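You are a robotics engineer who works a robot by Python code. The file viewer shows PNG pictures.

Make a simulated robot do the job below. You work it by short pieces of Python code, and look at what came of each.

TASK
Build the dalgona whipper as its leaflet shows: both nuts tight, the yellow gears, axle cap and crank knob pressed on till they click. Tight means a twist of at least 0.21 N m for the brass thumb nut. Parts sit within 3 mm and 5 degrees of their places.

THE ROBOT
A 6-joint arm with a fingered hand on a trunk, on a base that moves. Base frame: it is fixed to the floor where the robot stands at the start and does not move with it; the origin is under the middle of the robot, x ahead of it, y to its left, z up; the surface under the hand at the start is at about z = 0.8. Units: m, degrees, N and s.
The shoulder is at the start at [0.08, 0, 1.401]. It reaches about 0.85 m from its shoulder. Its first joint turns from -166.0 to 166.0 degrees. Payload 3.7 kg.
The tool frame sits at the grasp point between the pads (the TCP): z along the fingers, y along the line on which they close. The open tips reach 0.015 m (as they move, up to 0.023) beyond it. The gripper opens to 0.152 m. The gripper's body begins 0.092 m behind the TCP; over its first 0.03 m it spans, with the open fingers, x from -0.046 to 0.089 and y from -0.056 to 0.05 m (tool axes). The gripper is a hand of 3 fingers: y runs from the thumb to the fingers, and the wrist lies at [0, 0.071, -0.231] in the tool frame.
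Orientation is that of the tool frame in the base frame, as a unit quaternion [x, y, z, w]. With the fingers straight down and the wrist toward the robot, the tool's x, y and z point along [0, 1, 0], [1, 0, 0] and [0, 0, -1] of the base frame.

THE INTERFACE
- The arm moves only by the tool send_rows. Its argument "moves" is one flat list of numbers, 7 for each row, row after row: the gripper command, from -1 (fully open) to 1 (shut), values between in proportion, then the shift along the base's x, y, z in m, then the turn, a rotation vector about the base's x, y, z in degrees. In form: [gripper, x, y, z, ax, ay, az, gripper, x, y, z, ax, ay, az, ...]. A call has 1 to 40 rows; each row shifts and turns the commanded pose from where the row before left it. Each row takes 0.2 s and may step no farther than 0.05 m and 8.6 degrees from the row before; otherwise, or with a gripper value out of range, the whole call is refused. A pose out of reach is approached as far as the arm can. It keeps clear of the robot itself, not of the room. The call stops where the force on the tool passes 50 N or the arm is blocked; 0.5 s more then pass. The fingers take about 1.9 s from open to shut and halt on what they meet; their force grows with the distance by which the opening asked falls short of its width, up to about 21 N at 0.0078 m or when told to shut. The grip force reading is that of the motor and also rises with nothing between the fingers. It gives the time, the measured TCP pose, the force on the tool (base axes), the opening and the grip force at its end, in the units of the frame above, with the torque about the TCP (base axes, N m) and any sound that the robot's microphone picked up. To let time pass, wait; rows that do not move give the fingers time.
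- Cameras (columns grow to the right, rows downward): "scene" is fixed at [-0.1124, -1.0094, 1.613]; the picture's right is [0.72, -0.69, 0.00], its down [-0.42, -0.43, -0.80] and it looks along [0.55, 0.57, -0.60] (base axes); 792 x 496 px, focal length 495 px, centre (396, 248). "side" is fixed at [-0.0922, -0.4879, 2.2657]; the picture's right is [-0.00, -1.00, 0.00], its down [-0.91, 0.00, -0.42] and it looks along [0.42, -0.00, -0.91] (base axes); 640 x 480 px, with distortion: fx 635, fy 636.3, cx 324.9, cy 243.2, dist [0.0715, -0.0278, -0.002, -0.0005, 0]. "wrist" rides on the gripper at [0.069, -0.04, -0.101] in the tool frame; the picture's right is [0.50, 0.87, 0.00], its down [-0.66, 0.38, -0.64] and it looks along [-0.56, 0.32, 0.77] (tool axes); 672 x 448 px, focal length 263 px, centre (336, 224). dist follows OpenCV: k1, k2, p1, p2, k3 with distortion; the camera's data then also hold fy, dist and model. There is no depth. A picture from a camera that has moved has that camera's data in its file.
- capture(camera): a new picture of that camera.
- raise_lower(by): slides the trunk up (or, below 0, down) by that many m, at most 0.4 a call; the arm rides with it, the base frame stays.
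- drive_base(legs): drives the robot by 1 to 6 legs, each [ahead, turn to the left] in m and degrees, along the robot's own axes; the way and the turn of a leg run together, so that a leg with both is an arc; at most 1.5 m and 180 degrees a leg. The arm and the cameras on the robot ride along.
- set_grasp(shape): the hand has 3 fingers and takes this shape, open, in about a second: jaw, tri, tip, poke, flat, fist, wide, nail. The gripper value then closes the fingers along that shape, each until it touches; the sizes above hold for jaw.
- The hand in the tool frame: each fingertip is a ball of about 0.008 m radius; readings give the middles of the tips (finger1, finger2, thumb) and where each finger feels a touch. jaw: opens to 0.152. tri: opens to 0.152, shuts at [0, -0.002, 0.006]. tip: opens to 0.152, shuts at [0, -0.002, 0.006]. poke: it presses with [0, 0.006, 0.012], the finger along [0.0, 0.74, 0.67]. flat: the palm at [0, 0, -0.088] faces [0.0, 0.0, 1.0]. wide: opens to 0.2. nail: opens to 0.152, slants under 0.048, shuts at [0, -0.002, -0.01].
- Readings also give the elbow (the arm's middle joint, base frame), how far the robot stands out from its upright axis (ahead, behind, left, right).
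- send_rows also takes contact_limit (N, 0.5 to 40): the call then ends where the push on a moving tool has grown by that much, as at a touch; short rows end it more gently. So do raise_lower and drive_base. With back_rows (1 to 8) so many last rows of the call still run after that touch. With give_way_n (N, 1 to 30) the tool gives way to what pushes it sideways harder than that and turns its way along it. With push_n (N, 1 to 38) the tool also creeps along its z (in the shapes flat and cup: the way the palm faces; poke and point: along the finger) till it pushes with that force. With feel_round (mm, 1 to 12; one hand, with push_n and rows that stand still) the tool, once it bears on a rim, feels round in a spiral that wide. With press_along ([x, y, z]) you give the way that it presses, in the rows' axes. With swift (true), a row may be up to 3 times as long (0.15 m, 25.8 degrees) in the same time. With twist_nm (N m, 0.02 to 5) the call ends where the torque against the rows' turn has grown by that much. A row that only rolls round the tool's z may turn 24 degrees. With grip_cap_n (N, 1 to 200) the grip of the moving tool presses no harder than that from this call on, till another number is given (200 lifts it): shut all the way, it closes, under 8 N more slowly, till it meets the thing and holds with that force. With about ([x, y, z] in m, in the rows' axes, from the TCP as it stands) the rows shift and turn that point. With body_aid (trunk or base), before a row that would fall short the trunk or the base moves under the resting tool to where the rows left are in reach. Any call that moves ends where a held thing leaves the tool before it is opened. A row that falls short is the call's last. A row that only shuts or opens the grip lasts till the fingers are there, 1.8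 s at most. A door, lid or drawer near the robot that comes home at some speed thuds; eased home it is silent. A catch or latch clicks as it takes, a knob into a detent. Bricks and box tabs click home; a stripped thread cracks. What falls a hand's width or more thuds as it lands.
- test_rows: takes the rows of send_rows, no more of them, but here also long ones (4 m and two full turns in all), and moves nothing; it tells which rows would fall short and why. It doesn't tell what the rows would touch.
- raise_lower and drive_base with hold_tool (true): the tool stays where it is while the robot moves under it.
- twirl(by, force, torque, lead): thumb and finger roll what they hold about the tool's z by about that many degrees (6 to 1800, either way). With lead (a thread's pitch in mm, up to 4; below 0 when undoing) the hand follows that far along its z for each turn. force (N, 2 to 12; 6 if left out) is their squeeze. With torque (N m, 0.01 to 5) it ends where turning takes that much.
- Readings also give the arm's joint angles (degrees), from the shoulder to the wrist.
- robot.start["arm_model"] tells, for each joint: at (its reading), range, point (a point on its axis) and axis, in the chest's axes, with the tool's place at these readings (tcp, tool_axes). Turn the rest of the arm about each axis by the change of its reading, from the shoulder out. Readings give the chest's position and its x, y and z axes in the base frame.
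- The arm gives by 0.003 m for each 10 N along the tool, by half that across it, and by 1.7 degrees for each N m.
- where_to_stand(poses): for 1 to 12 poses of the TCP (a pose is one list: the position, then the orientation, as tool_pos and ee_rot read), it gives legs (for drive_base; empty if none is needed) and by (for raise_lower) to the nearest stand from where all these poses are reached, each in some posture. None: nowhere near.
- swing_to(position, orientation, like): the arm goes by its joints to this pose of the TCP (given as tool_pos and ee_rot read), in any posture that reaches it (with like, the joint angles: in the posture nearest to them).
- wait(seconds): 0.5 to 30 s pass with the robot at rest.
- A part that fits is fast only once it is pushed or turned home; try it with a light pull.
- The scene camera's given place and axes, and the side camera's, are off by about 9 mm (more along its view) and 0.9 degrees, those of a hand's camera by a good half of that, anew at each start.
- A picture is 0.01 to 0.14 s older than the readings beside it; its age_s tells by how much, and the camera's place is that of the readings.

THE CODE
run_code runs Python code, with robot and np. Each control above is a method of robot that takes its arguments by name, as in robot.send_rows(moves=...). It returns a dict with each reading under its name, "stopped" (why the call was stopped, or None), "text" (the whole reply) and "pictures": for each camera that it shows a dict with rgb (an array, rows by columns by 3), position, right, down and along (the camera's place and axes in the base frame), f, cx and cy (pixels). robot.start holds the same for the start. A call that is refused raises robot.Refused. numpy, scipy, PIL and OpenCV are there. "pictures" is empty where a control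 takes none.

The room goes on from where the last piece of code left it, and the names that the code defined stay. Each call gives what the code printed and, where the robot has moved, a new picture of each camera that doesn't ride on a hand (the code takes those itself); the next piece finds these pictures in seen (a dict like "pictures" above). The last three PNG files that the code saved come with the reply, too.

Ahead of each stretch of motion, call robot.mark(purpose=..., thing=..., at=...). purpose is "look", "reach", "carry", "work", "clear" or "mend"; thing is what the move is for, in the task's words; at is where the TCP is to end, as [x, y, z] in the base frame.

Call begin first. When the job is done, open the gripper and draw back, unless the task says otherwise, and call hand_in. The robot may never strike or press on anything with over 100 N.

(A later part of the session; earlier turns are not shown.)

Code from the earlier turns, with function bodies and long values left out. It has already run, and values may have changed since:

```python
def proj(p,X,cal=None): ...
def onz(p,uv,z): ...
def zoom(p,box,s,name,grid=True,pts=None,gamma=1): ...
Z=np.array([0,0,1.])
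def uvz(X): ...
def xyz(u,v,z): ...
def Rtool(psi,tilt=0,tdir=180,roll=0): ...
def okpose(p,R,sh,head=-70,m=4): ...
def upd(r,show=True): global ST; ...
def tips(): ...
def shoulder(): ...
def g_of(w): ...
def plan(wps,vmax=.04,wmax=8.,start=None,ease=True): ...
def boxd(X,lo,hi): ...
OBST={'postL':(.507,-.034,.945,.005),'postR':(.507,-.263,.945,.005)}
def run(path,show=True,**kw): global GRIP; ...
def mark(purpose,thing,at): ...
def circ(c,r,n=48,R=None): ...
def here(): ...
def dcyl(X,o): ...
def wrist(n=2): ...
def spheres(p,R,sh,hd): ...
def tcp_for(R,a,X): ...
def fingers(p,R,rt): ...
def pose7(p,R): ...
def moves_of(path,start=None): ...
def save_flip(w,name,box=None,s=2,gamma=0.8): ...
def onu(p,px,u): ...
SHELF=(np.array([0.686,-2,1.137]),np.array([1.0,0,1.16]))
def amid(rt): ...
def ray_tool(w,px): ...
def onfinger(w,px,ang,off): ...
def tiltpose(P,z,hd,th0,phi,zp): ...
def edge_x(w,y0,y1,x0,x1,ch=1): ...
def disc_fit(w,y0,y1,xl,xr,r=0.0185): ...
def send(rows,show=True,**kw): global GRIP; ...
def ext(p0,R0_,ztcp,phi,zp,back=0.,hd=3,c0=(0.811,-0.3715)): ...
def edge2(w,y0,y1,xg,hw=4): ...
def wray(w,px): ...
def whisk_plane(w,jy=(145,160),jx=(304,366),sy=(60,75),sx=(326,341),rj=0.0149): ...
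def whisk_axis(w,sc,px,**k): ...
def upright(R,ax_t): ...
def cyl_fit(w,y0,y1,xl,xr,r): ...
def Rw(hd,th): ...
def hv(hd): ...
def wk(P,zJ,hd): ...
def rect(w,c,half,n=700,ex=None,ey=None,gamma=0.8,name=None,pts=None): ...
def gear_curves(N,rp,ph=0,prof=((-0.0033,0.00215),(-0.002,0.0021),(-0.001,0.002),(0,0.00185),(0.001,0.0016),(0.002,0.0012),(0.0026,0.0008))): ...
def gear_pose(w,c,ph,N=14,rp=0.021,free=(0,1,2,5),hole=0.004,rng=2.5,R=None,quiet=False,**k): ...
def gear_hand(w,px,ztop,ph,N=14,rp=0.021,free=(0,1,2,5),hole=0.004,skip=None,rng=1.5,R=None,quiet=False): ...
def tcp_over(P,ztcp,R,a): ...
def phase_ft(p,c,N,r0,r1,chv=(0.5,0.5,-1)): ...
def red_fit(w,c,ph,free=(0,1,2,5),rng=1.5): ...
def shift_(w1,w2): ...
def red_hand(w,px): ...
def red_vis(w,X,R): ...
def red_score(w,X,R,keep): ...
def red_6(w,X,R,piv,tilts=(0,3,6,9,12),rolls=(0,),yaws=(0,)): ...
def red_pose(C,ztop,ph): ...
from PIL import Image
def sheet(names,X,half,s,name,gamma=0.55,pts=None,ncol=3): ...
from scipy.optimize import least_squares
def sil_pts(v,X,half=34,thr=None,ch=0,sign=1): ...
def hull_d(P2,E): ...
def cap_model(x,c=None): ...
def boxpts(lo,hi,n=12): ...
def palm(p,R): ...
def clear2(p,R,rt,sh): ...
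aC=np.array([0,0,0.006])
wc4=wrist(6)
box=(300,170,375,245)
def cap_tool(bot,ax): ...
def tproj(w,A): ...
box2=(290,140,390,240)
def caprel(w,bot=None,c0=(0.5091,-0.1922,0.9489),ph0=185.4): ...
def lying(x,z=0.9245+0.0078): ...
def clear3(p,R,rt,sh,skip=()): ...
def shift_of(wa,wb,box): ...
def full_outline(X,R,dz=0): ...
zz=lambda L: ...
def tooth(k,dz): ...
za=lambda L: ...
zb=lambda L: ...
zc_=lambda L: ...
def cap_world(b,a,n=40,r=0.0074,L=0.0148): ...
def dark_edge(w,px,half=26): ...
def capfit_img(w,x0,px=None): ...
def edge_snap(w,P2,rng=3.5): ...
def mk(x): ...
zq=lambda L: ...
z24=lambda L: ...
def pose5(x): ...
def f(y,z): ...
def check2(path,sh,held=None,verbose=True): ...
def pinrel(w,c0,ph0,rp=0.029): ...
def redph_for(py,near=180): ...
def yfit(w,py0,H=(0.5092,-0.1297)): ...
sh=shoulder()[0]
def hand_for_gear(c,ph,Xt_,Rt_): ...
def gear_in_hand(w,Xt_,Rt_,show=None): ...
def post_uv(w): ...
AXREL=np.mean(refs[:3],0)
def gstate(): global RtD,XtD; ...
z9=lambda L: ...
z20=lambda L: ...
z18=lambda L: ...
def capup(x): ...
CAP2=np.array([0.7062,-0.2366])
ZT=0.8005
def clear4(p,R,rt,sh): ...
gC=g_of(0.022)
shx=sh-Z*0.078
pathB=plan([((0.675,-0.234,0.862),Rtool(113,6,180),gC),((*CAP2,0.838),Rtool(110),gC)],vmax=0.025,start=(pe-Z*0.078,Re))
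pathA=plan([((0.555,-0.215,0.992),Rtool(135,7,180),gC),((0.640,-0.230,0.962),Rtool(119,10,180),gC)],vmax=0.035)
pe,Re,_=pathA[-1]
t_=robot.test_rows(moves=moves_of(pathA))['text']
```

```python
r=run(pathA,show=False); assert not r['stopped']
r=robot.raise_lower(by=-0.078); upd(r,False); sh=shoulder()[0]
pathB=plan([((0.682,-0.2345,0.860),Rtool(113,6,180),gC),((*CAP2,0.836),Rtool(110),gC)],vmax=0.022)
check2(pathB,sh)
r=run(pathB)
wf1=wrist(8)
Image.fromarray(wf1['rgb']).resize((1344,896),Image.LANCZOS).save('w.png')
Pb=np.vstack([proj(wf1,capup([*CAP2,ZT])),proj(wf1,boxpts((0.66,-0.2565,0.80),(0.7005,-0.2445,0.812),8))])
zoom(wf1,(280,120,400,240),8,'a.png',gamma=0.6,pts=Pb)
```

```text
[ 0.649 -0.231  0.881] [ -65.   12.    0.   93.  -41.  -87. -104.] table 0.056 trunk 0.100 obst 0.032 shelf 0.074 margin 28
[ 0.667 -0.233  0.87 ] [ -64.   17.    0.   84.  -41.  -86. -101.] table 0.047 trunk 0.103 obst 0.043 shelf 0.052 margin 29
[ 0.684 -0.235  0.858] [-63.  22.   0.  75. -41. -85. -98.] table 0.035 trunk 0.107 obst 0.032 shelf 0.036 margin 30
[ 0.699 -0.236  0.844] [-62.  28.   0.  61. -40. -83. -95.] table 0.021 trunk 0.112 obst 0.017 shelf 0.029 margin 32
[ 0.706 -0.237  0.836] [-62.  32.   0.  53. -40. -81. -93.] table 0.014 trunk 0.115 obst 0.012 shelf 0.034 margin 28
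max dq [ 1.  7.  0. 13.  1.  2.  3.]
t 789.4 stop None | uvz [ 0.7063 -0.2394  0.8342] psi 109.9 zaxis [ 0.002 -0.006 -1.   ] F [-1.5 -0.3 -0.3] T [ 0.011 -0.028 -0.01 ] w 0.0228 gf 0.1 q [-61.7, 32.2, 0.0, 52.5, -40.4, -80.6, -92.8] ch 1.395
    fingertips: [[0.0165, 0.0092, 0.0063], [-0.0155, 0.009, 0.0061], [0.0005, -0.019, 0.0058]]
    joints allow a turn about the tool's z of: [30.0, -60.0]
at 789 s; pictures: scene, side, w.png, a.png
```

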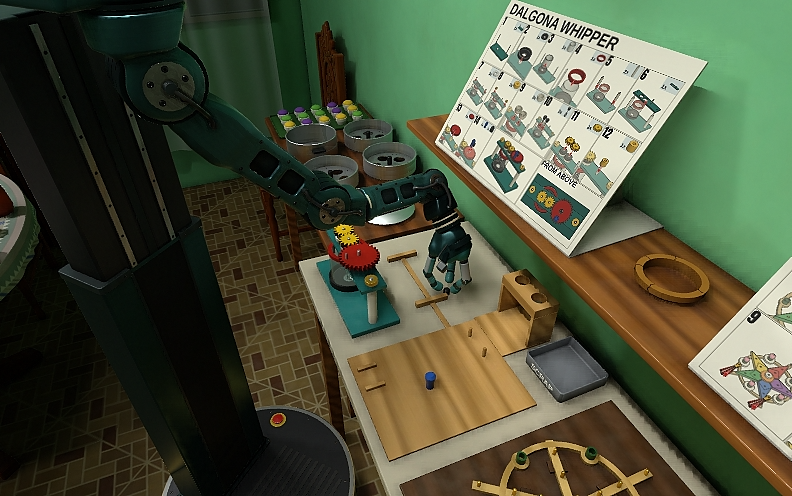

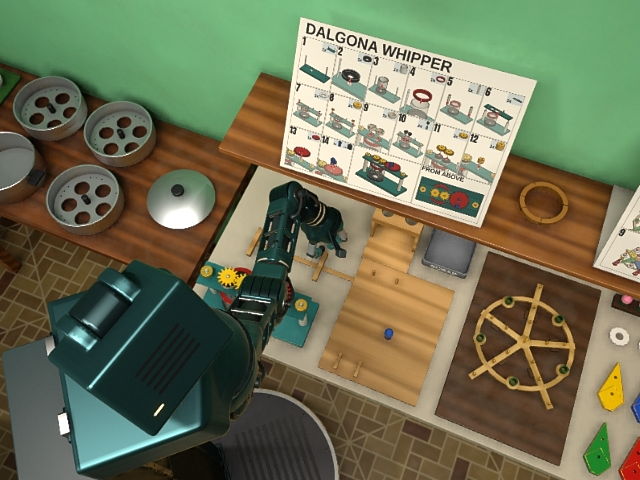

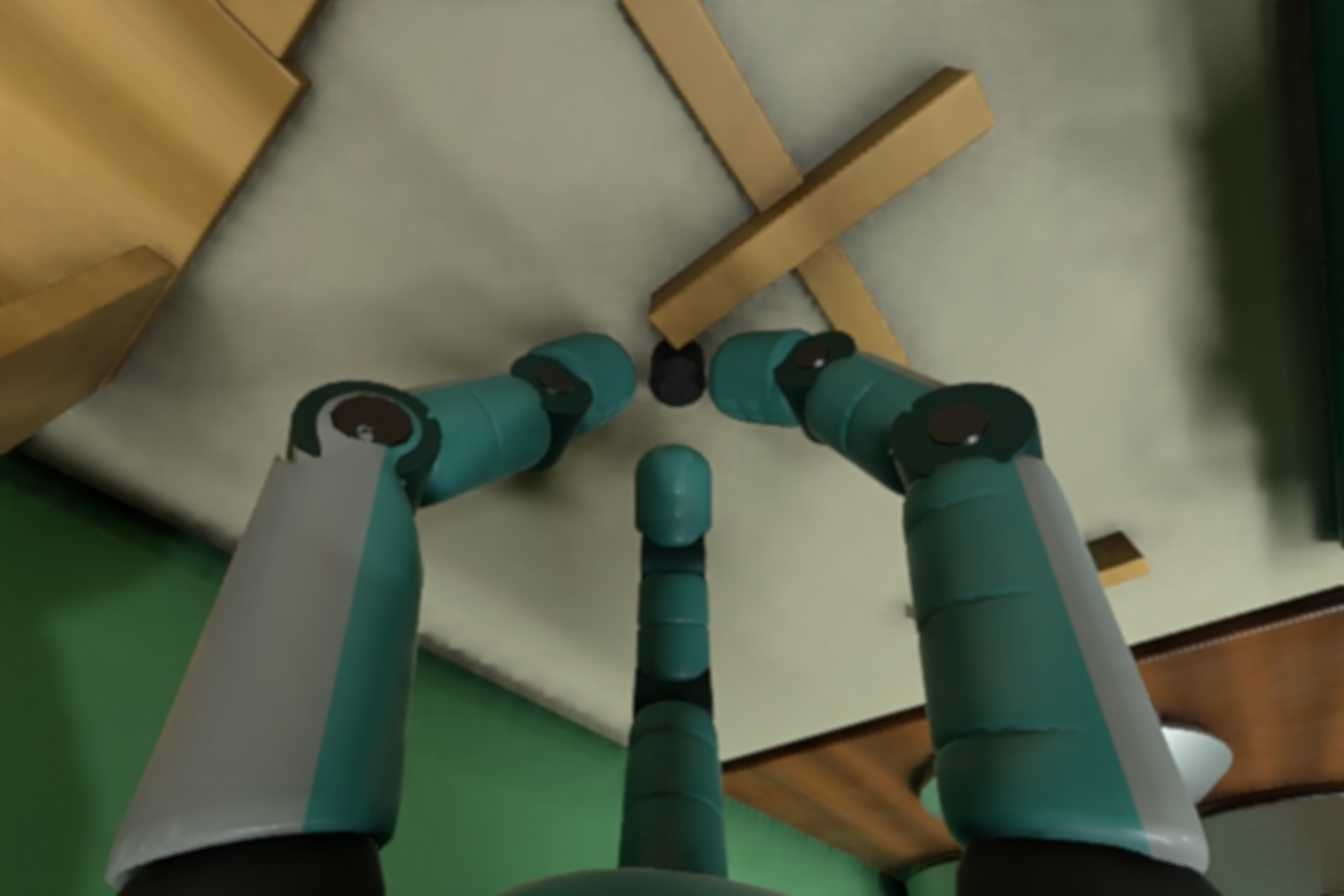

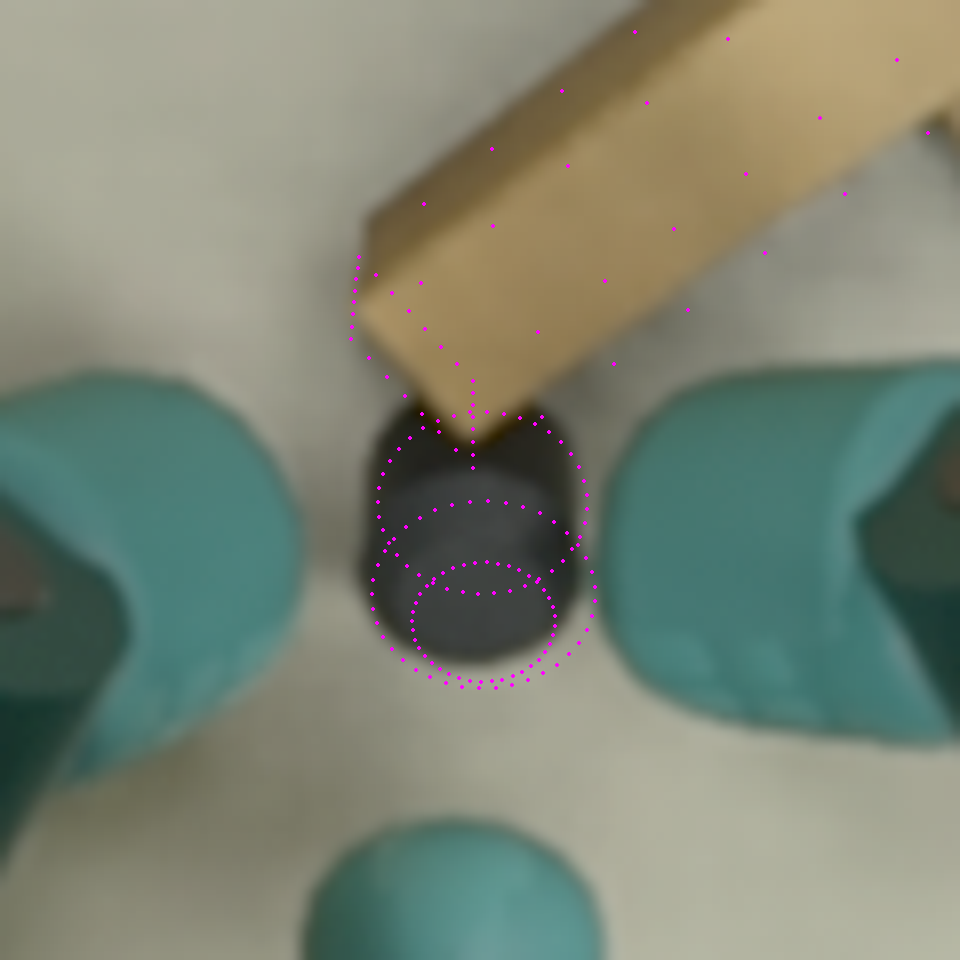

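```python
z8=lambda L:np.array(L,float)/8+np.array([280,120])-.5
for z in (0.7995,0.8005):
    x0=np.array([0.7055,-0.2393]); E=edge_snap(wf1,proj(wf1,capup([*x0,z]))); E=E[E[:,1]>z8((0,430))[1]]
    s=least_squares(lambda x:hull_d(proj(wf1,capup([*x,z])),E),x0,x_scale=.001,loss='cauchy',f_scale=.4)
    print(z,s.x,np.median(np.abs(s.fun)).round(2),'bar corners',uvz(onz(wf1,z8((472,447)),z+0.012))[:2],uvz(onz(wf1,z8((360,315)),z+0.012))[:2],'foot',uvz(onz(wf1,z8((368,217)),z))[:2],'edge',uvz(onz(wf1,np.array([993/2-.5,126/2-.5]),z+0.012))[:2])
print(uvz(wf1['tool'][0]))
```

```text
0.7995 [ 0.7062 -0.238 ] 0.13 bar corners [ 0.6998 -0.2455] [ 0.6992 -0.2572] foot [ 0.6983 -0.258 ] edge [ 0.6195 -0.2441]
0.8005 [ 0.7057 -0.2385] 0.11 bar corners [ 0.6994 -0.246 ] [ 0.6988 -0.2575] foot [ 0.698  -0.2583] edge [ 0.6198 -0.2446]
[ 0.7064 -0.2394  0.8339]
at 789 s; pictures: none, as the robot has not moved
```

```python
CAP2=np.array([0.7060,-0.2382]); ZT=0.8000
r=send([(gC,(-0.0003,0.001,-0.003),(0,0,-1)),(gC,(0,0,-0.005)),(gC,(0,0,-0.005)),(gC,(0,0,-0.004)),(gC,(0,0,-0.0025))],contact_limit=2)
wf2=wrist(8)
def cap_on_table(w,x0,z):
    E=edge_snap(w,proj(w,capup([*x0,z])))
    s=least_squares(lambda x:hull_d(proj(w,capup([*x,z])),E),x0,x_scale=.001,loss='cauchy',f_scale=.3); return s.x
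cc=cap_on_table(wf2,CAP2,ZT); t_=uvz(wf2['tool'][0]+wf2['tool'][1]@aC); print(cc,t_,((cc-t_[:2])*1000).round(1))
zoom(wf2,(280,140,400,260),8,'a.png',gamma=0.6,pts=proj(wf2,capup([*cc,ZT])))
```

```text
t 790.8 stop None | uvz [ 0.7087 -0.2359  0.8159] psi 108.9 zaxis [ 0.004 -0.005 -1.   ] F [-0.9  0.7 -0.6] T [0.019 0.007 0.01 ] w 0.0228 gf 0.1 q [-62.0, 34.4, 0.0, 44.2, -41.3, -76.8, -87.7] ch 1.394
    fingertips: [[0.0165, 0.0092, 0.0063], [-0.0155, 0.009, 0.0061], [0.0005, -0.019, 0.0058]]
    joints allow a turn about the tool's z of: [20.0, -70.0]
[ 0.7073 -0.2373] [ 0.7085 -0.2359  0.8093] [-1.3 -1.3]
at 791 s; pictures: scene, side, a.png
```

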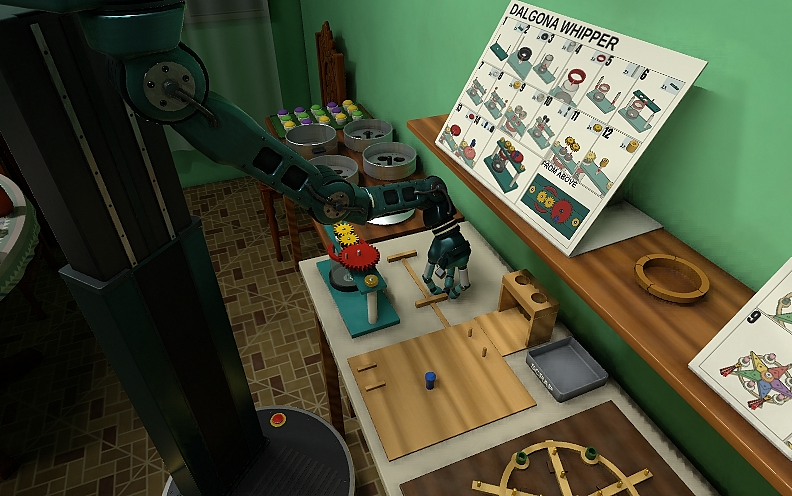

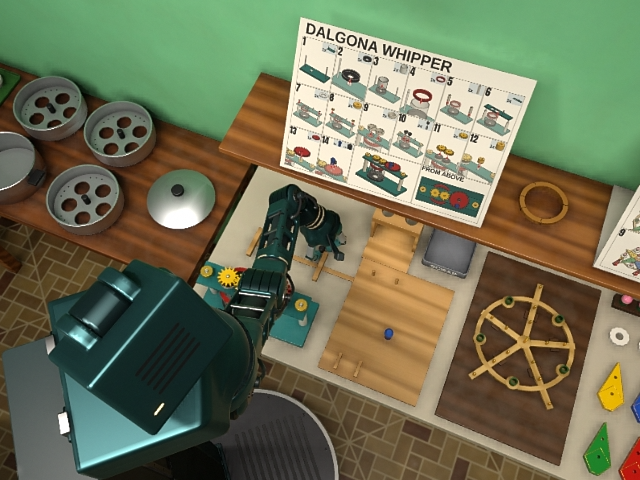

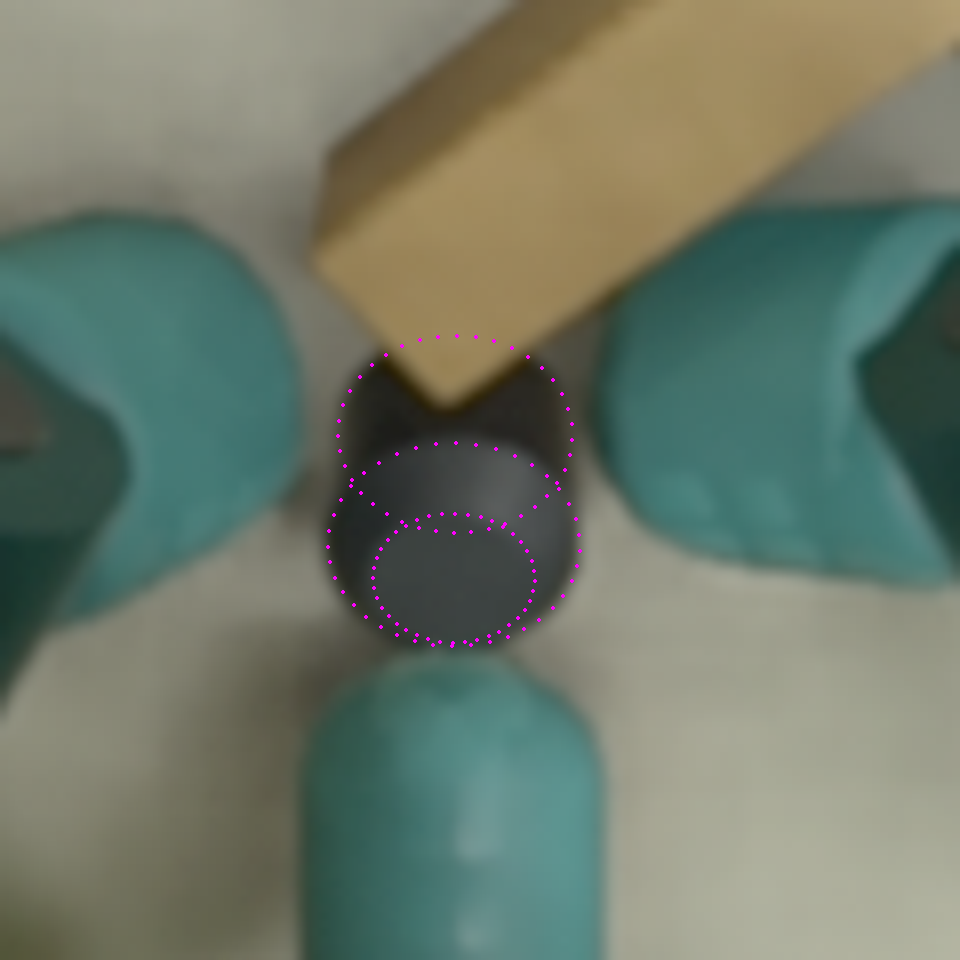

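```python
r=send([(gC,(-0.0005,-0.0005,-0.001)),(gC,(0,0,0)),(1,(0,0,0)),(1,(0,0,0))],grip_cap_n=5,push_n=2.5)
wf3=wrist(4)
zoom(wf3,(280,140,400,260),8,'a.png',gamma=0.6,pts=proj(wf3,capup([*cc,ZT]))); print(uvz(tips()))
```

```text
t 792.1 stop None | uvz [ 0.7089 -0.2362  0.8162] psi 108.9 zaxis [ 0.006 -0.004 -1.   ] F [0.2 1.1 1.9] T [0.047 0.018 0.   ] w 0.0104 gf 5.0 q [-61.9, 34.4, 0.0, 44.2, -41.2, -76.7, -87.7] ch 1.393
    mean force: [-0.15, 0.3, 4.15]
    fingertips: [[0.0128, 0.0066, 0.0065], [-0.0113, 0.007, 0.0062], [-0.0001, -0.0134, 0.0063]]
    touch: [[0.0077, 0.0056, 0.0079], [-0.008, 0.0055, 0.0097], [0.0007, -0.0067, 0.006]]
    joints allow a turn about the tool's z of: [20.0, -70.0]
[[ 0.6949 -0.2339  0.8095]
 [ 0.7175 -0.2257  0.8099]
 [ 0.7135 -0.2486  0.8098]]
at 792 s; pictures: scene, side, a.png
```

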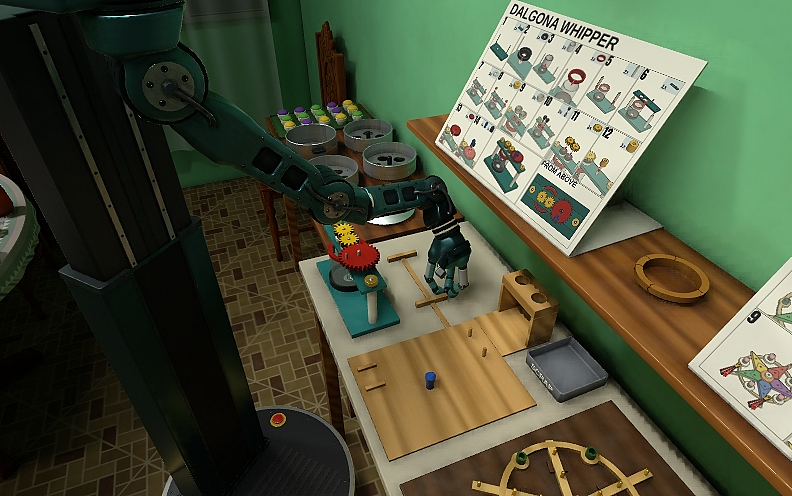

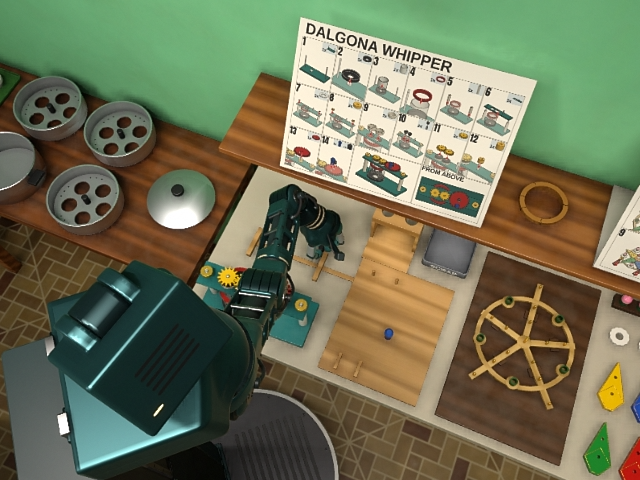

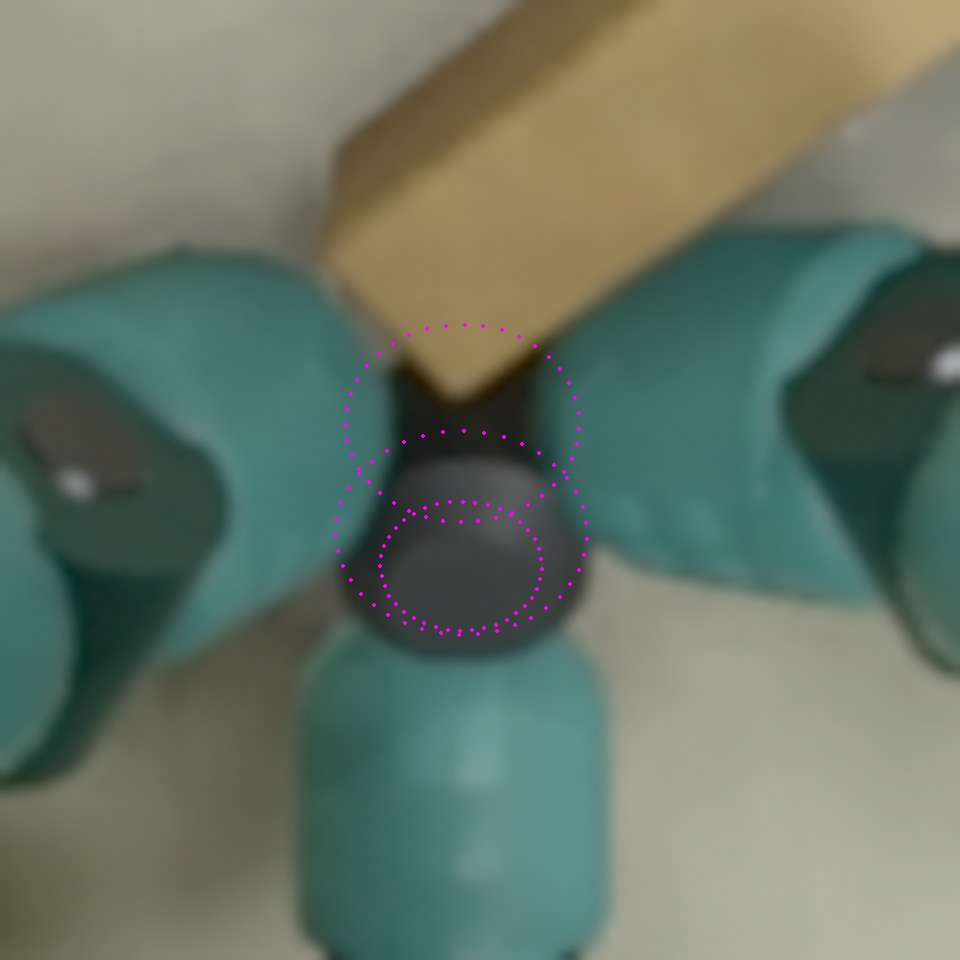

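```python
mark('carry','axle cap',(0.509,-0.192,0.972))
r=send([(1,(0.0003,0.0003,0.004)),(1,(0,0,0.007)),(1,(-0.001,0,0.008))])
wf4=wrist(6)
A=zoom(wc4,box,9,None,gamma=0.55);B=zoom(wf4,box,9,None,gamma=0.55,pts=tproj(wf4,cap_tool(np.array([0.0004,0.0002,0.0155]),np.array([0,0,1.]))))
S=Image.new('RGB',(1350,675));S.paste(A,(0,0));S.paste(B,(675,0));S.save('a.png')
```

```text
t 793.2 stop None | uvz [ 0.7062 -0.2369  0.8347] psi 108.9 zaxis [ 0.004 -0.005 -1.   ] F [-0.7 -0.7  0. ] T [ 0.004 -0.009 -0.02 ] w 0.0132 gf 5.0 q [-61.9, 32.5, 0.0, 51.8, -40.5, -81.0, -91.6] ch 1.393
    fingertips: [[0.0118, 0.0073, 0.0057], [-0.0126, 0.0068, 0.0056], [0.0001, -0.0128, 0.0068]]
    touch: [[0.007, 0.0041, 0.005], [-0.0062, 0.0042, 0.0046], [0.0011, -0.0071, 0.0047]]
    joints allow a turn about the tool's z of: [30.0, -70.0]
at 793 s; pictures: scene, side, a.png
```

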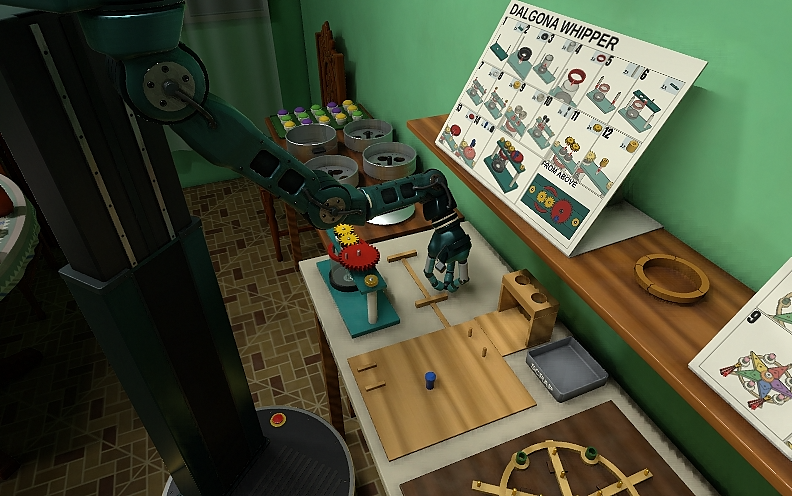

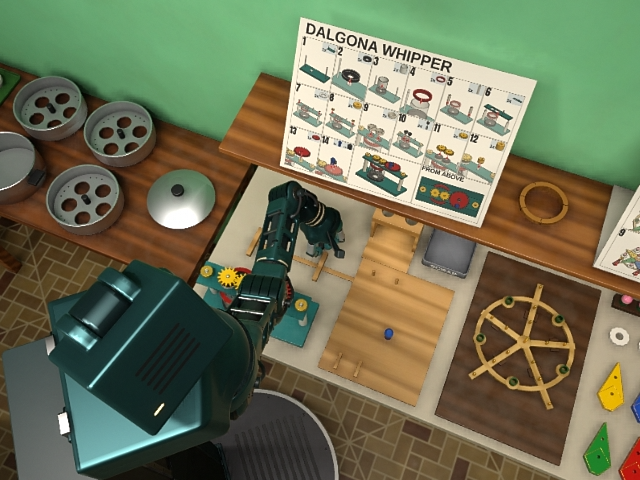

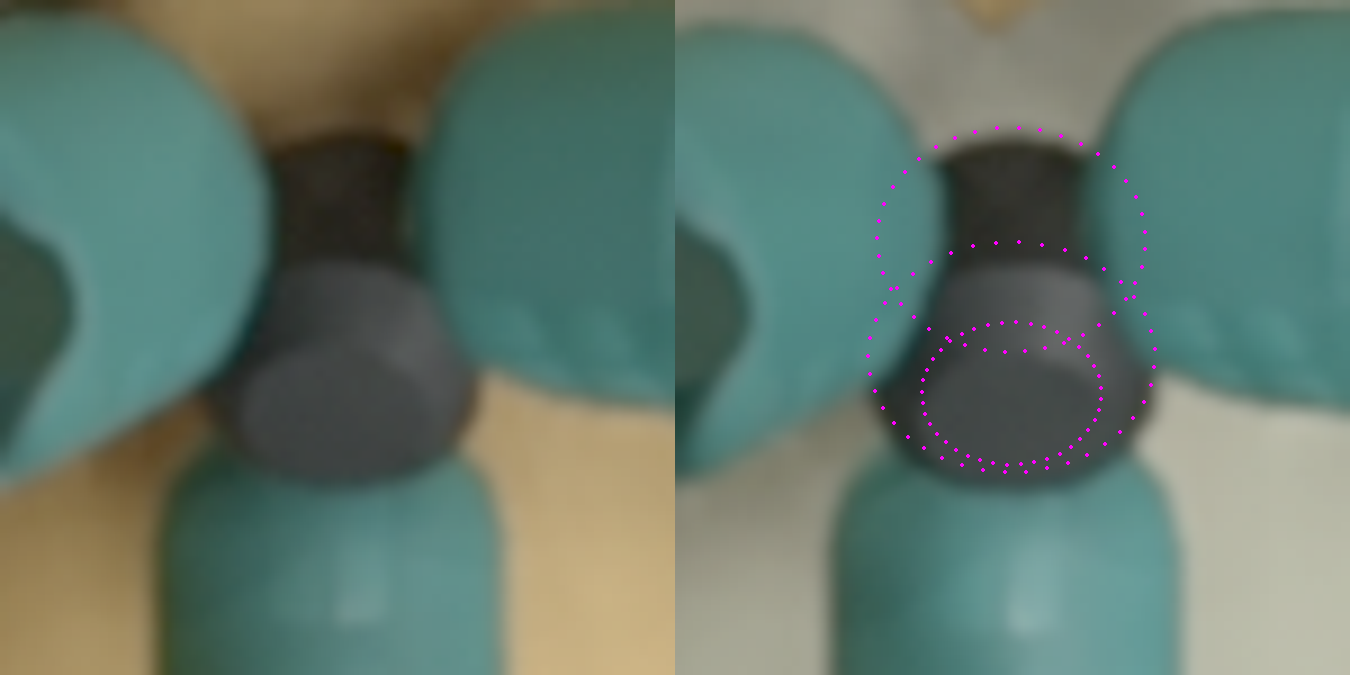

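```python
botC=np.array([0.0001,0.0004,0.0144]); axC=np.array([0,0,1.])
path=plan([((0.682,-0.2345,0.860),Rtool(113,6,180),1),((0.642,-0.230,0.886),Rtool(121,10,180),1)],vmax=0.022)
check2(path[-1:]*2,sh)
r=run(path,show=False); assert not r['stopped']
r=robot.raise_lower(by=0.080); upd(r,True); sh=shoulder()[0]
pA=tcp_for(Rtool(160),botC,(0.509,-0.192,0.968))
path=plan([((0.58,-0.213,0.992),Rtool(142,6,180),1),((0.525,-0.196,0.992),Rtool(157,1,180),1),(pA,Rtool(160),1)],vmax=0.028)
check2(path,sh); t_=robot.test_rows(moves=moves_of(path))['text']; assert t_.startswith('every row')
r=run(path)
wf5=wrist(8); c,b=caprel(wf5,c0=(0.509,-0.192,0.9487),ph0=183.2)
zoom(wf5,box2,9,'a.png',gamma=0.55,pts=np.vstack([tproj(wf5,cap_tool(botC,axC)),proj(wf5,circ((c[0],c[1],c[2]),0.004,24))]))
```

```text
[ 0.642 -0.23   0.886] [ -66.   10.    0.   96.  -41.  -85. -107.] table 0.061 trunk 0.098 obst 0.026 shelf 0.083 margin 30
[ 0.642 -0.23   0.886] [ -66.   10.    0.   96.  -41.  -85. -107.] table 0.061 trunk 0.098 obst 0.026 shelf 0.083 margin 30
max dq [0. 0. 0. 0. 0. 0. 0.]
t 796.6 stop None | uvz [ 0.6404 -0.2289  0.9631] psi 121.1 zaxis [ 0.17   0.001 -0.985] F [-0.1 -0.   0.2] T [ 0.036 -0.04   0.   ] w 0.0135 gf 5.1 q [-65.9, 10.2, 0.0, 96.3, -41.0, -85.3, -106.8] ch 1.474
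    fingertips: [[0.013, 0.0066, 0.0055], [-0.0126, 0.0068, 0.0056], [0.0002, -0.0127, 0.0044]]
    touch: [[0.0068, 0.005, 0.0052], [-0.0057, 0.0052, 0.0048], [0.0008, -0.0078, 0.0049]]
[ 0.631 -0.227  0.971] [ -66.    8.    0.  100.  -40.  -85. -111.] table 0.146 trunk 0.104 obst 0.047 shelf 0.039 margin 30
[ 0.611 -0.221  0.984] [ -67.    5.    0.  107.  -38.  -86. -119.] table 0.160 trunk 0.100 obst 0.044 shelf 0.048 margin 29
[ 0.589 -0.216  0.991] [ -68.    2.    0.  113.  -35.  -86. -126.] table 0.168 trunk 0.096 obst 0.035 shelf 0.064 margin 29
[ 0.566 -0.209  0.992] [ -70.   -1.    0.  117.  -33.  -86. -132.] table 0.169 trunk 0.092 obst 0.027 shelf 0.082 margin 29
[ 0.543 -0.201  0.992] [ -71.   -3.    0.  121.  -30.  -86. -137.] table 0.169 trunk 0.089 obst 0.025 shelf 0.101 margin 26
[ 0.519 -0.194  0.99 ] [ -73.   -6.    0.  124.  -27.  -86. -141.] table 0.168 trunk 0.086 obst 0.016 shelf 0.121 margin 23
[ 0.509 -0.192  0.982] [ -74.   -8.    0.  124.  -27.  -85. -141.] table 0.160 trunk 0.084 obst 0.011 shelf 0.130 margin 23
max dq [2. 3. 0. 7. 3. 1. 8.]
t 798.7 stop None | uvz [ 0.5111 -0.1908  0.9822] psi 159.7 zaxis [ 0.001 -0.001 -1.   ] F [-0.5 -0.5 -1.1] T [-0.026  0.012  0.   ] w 0.0136 gf 5.3 q [-74.4, -7.3, 0.0, 123.0, -27.2, -85.5, -140.4] ch 1.474
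    fingertips: [[0.0124, 0.0071, 0.005], [-0.0126, 0.0068, 0.0056], [0.0002, -0.0127, 0.0044]]
    touch: [[0.0063, 0.0036, 0.0047], [-0.0059, 0.0044, 0.0043], [0.0008, -0.0071, 0.005]]
    joints allow a turn about the tool's z of: [50.0, -20.0]
track n [307] / 321 med 0.27 d [ 0.5 -0.3  1.   0.   0.   0.1]
gear [ 0.5096 -0.1921  0.9497] 183.2 held bottom [ 0.5115 -0.1906  0.9683] diff mm [ -1.9  -1.6 -18.6]
at 799 s; pictures: scene, side, a.png
```

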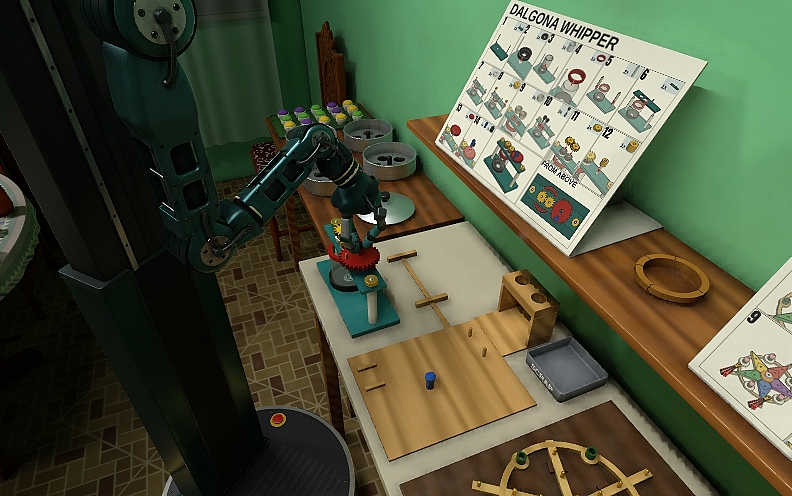

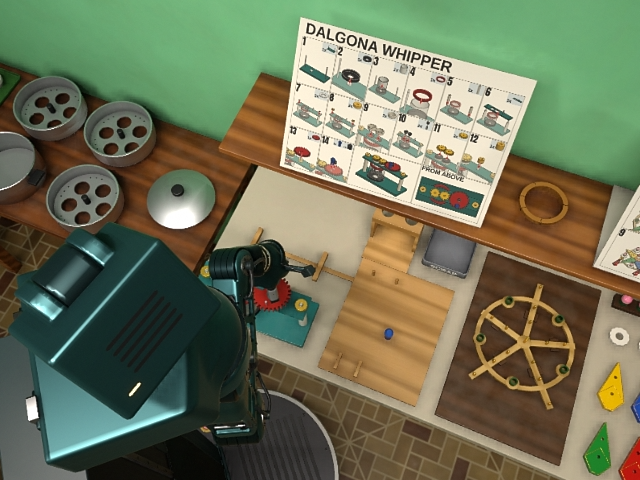

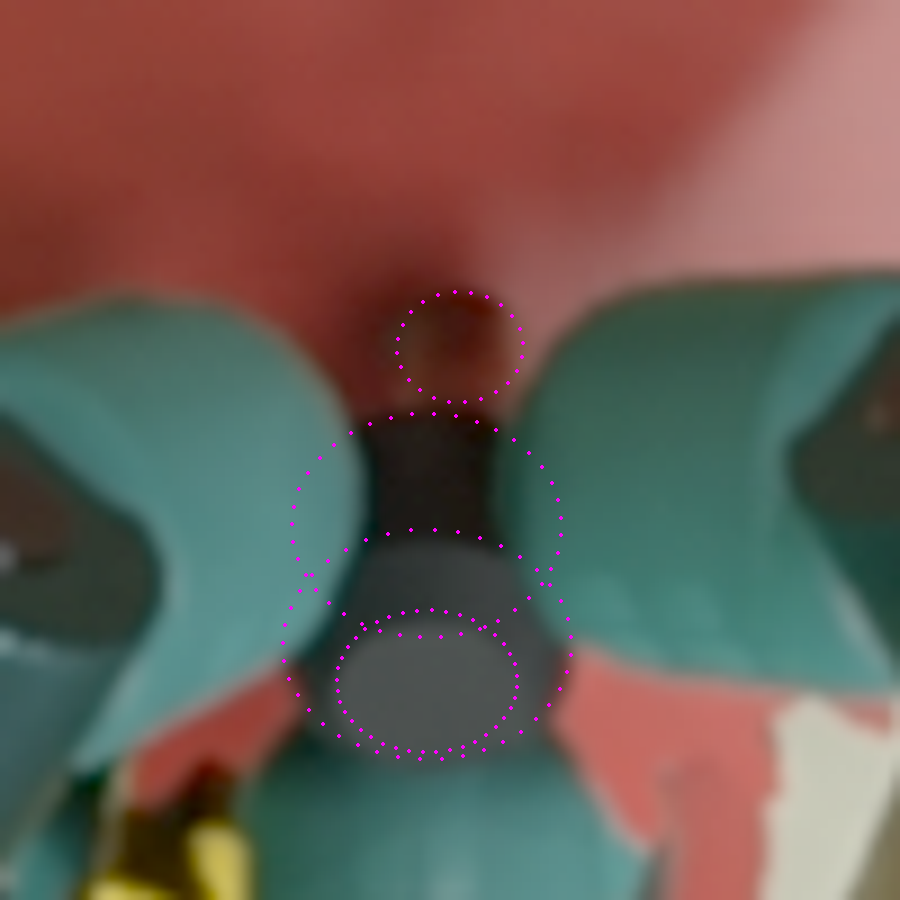

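```python
r=send([(1,(-0.0013,-0.0012,-0.002)),(1,(0,0,-0.002)),(1,(0,0,-0.0018))],contact_limit=2)
wf6=wrist(8); c,b=caprel(wf6,c0=(0.509,-0.192,0.9487),ph0=183.2); print('axle by post',post_uv(wf6)+AXREL)
zoom(wf6,box2,9,'a.png',gamma=0.55,pts=np.vstack([tproj(wf6,cap_tool(botC,axC)),proj(wf6,circ((c[0],c[1],c[2]),0.004,24))]))
```

```text
t 799.8 stop None | uvz [ 0.51   -0.1941  0.9777] psi 159.5 zaxis [ 0.001 -0.001 -1.   ] F [-1.1  0.3  0.1] T [ 0.008 -0.05   0.01 ] w 0.0135 gf 5.7 q [-73.9, -7.9, 0.0, 122.3, -27.0, -84.2, -140.2] ch 1.474
    fingertips: [[0.0124, 0.0071, 0.005], [-0.0126, 0.0068, 0.0056], [0.0002, -0.0127, 0.0044]]
    touch: [[0.0071, 0.0039, 0.0048], [-0.0061, 0.0048, 0.005], [0.0007, -0.0073, 0.0045]]
    joints allow a turn about the tool's z of: [50.0, -20.0]
track n [280] / 288 med 0.21 d [-0.4 -0.7  0.5  0.   0.   0.8]
gear [ 0.5089 -0.1928  0.9492] 183.2 held bottom [ 0.5097 -0.1938  0.9624] diff mm [ -0.8   1.  -13.2]
axle by post [ 0.5091 -0.1925]
at 800 s; pictures: scene, side, a.png
```

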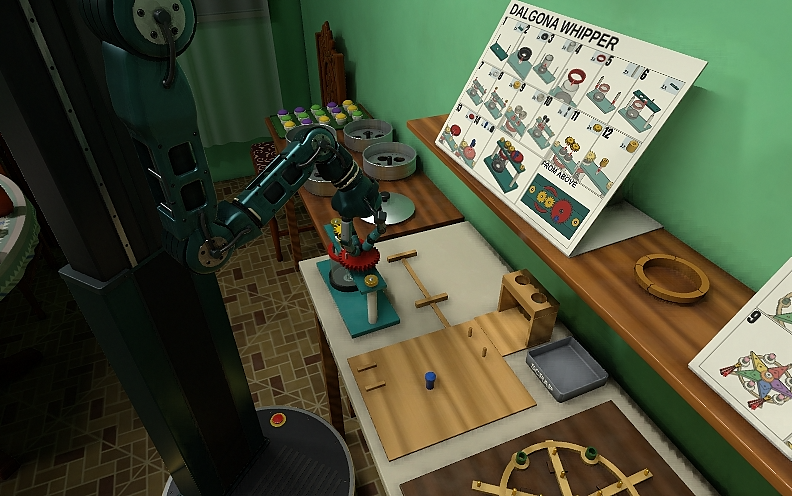

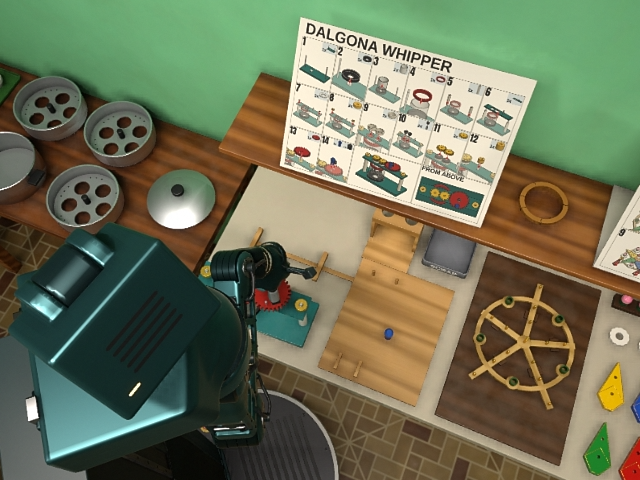

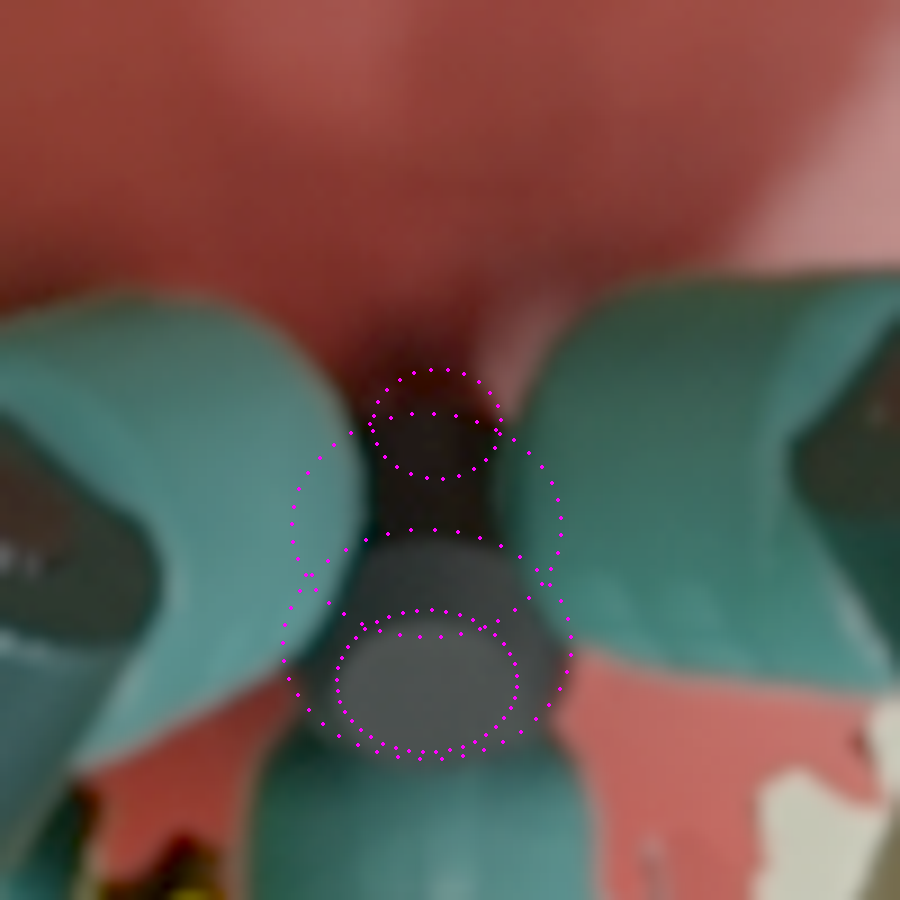

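```python
import inspect
print(here(), tips())
w=wrist(8)
c,b=caprel(w,c0=(0.509,-0.192,0.9487),ph0=183.2)
print(c,b)
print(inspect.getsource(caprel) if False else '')
from PIL import Image
Image.fromarray(w['rgb']).resize((1344,896),Image.LANCZOS).save('w_full.png')
```

```text
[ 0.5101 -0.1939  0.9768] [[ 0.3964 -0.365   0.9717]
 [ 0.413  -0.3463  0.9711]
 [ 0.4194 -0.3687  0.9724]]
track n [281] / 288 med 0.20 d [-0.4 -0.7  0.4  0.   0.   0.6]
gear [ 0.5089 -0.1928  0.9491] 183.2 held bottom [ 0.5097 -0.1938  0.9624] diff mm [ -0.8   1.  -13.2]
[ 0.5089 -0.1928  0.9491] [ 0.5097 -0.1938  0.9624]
at 800 s; pictures: w_full.png
```

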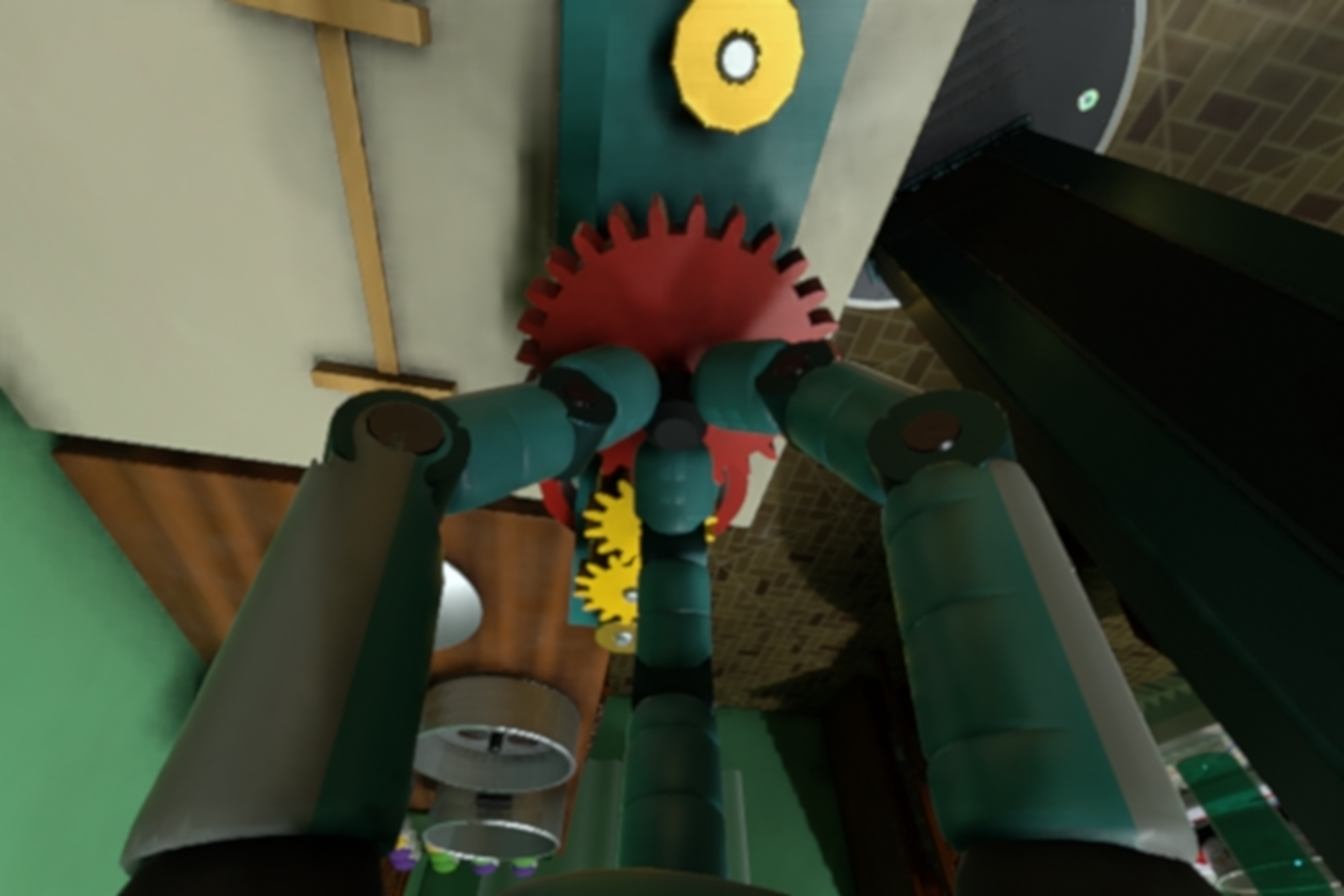

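```python
mark('carry','axle cap',[0.5093,-0.193,0.976])
r=send([(None,(-0.0006,0.0006,-0.0005))],show=True,contact_limit=3)
w=wrist(8)
c,b=caprel(w,c0=(0.509,-0.192,0.9487),ph0=183.2)
zoom(w,(290,140,390,240),8,'z.png',gamma=0.6)
```

```text
t 800.5 stop None | uvz [ 0.5088 -0.1922  0.9763] psi 159.5 zaxis [ 0.001 -0.001 -1.   ] F [-0.4 -0.1  0.6] T [-0.008 -0.035 -0.01 ] w 0.0129 gf 5.6 q [-74.2, -8.0, 0.0, 122.5, -27.1, -84.3, -139.9] ch 1.474
    fingertips: [[0.0115, 0.0063, 0.0063], [-0.0126, 0.0068, 0.0056], [0.0002, -0.0127, 0.0044]]
    touch: [[0.0071, 0.0043, 0.0048], [-0.0055, 0.0057, 0.0044], [0.0016, -0.0074, 0.0044]]
    joints allow a turn about the tool's z of: [50.0, -20.0]
track n [279] / 285 med 0.20 d [-0.3 -0.4  0.4  0.   0.   0.4]
gear [ 0.5089 -0.1925  0.9491] 183.2 held bottom [ 0.5082 -0.1927  0.9622] diff mm [  0.7   0.3 -13.1]
at 800 s; pictures: scene, side, z.png
```

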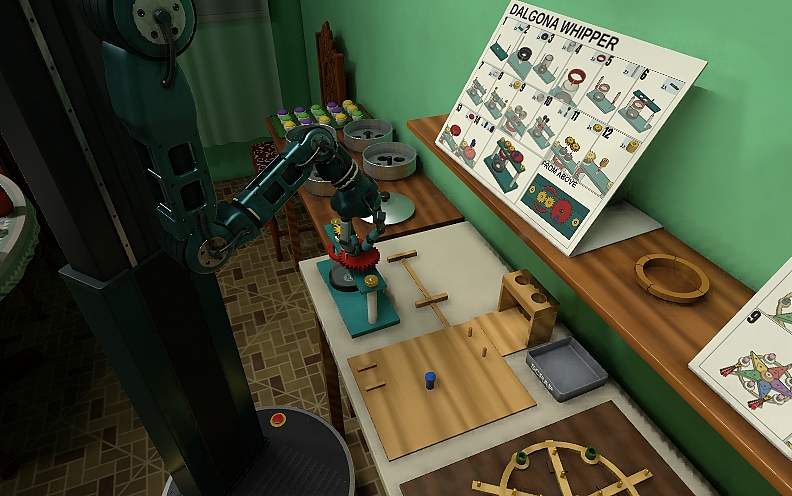

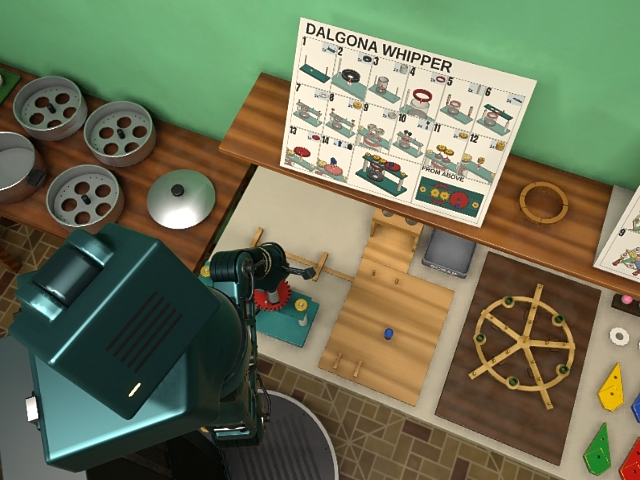

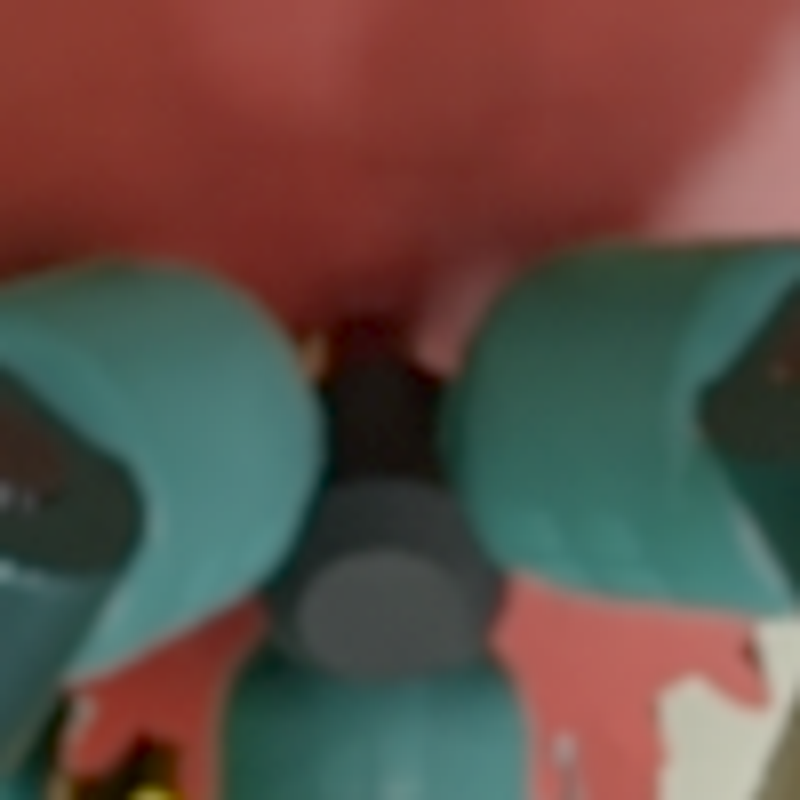

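```python
mark('carry','axle cap',[0.509,-0.192,0.971])
z0=here()[2]
gc=g_of(0.019)
r=send([(None,(0.0002,0.0001,-0.002)),(None,(0,0,-0.002)),(None,(0,0,-0.0015)),(gc,(0,0,0))],show=True,contact_limit=3)
print('dz',(here()[2]-z0)*1000)
if r['stopped'] is not None and z0-here()[2]>0.0042:
    r=send([(gc,(0,0,0))],show=True)
print(r['text'][-400:])
w=wrist(8)
zoom(w,(290,140,390,240),8,'z.png',gamma=0.6)
```

```text
t 801.9 stop None | uvz [ 0.5079 -0.194   0.9708] psi 159.5 zaxis [ 0.001 -0.001 -1.   ] F [1.  0.1 0.1] T [ 0.026 -0.012  0.   ] w 0.0196 gf 0.1 q [-74.1, -8.4, 0.0, 121.6, -27.1, -83.1, -139.4] ch 1.474
    fingertips: [[0.0148, 0.0083, 0.0067], [-0.0151, 0.0085, 0.0059], [0.0006, -0.017, 0.0059]]
    joints allow a turn about the tool's z of: [50.0, -20.0]
dz -5.758425466296235
[-74.1, -8.4, 0.0, 121.6, -27.1, -83.1, -139.4]
elbow: [0.0995, -0.3298, 1.1293]
joints allow a turn about the tool's z of: [50.0, -20.0]
trunk travel left (down, up): [-0.834, 0.006]
robot x, y, heading: [0.0889, -0.2521, -70.9]
stands out: [0.304, 0.268, 0.315, 0.304]
chest position: [0.0903, -0.2513, 1.4742]
chest axes: [[0.3342, -0.9425, -0.0001], [0.9425, 0.3342, 0.0001], [0.0, -0.0001, 1.0]]
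at 802 s; pictures: scene, side, z.png
```

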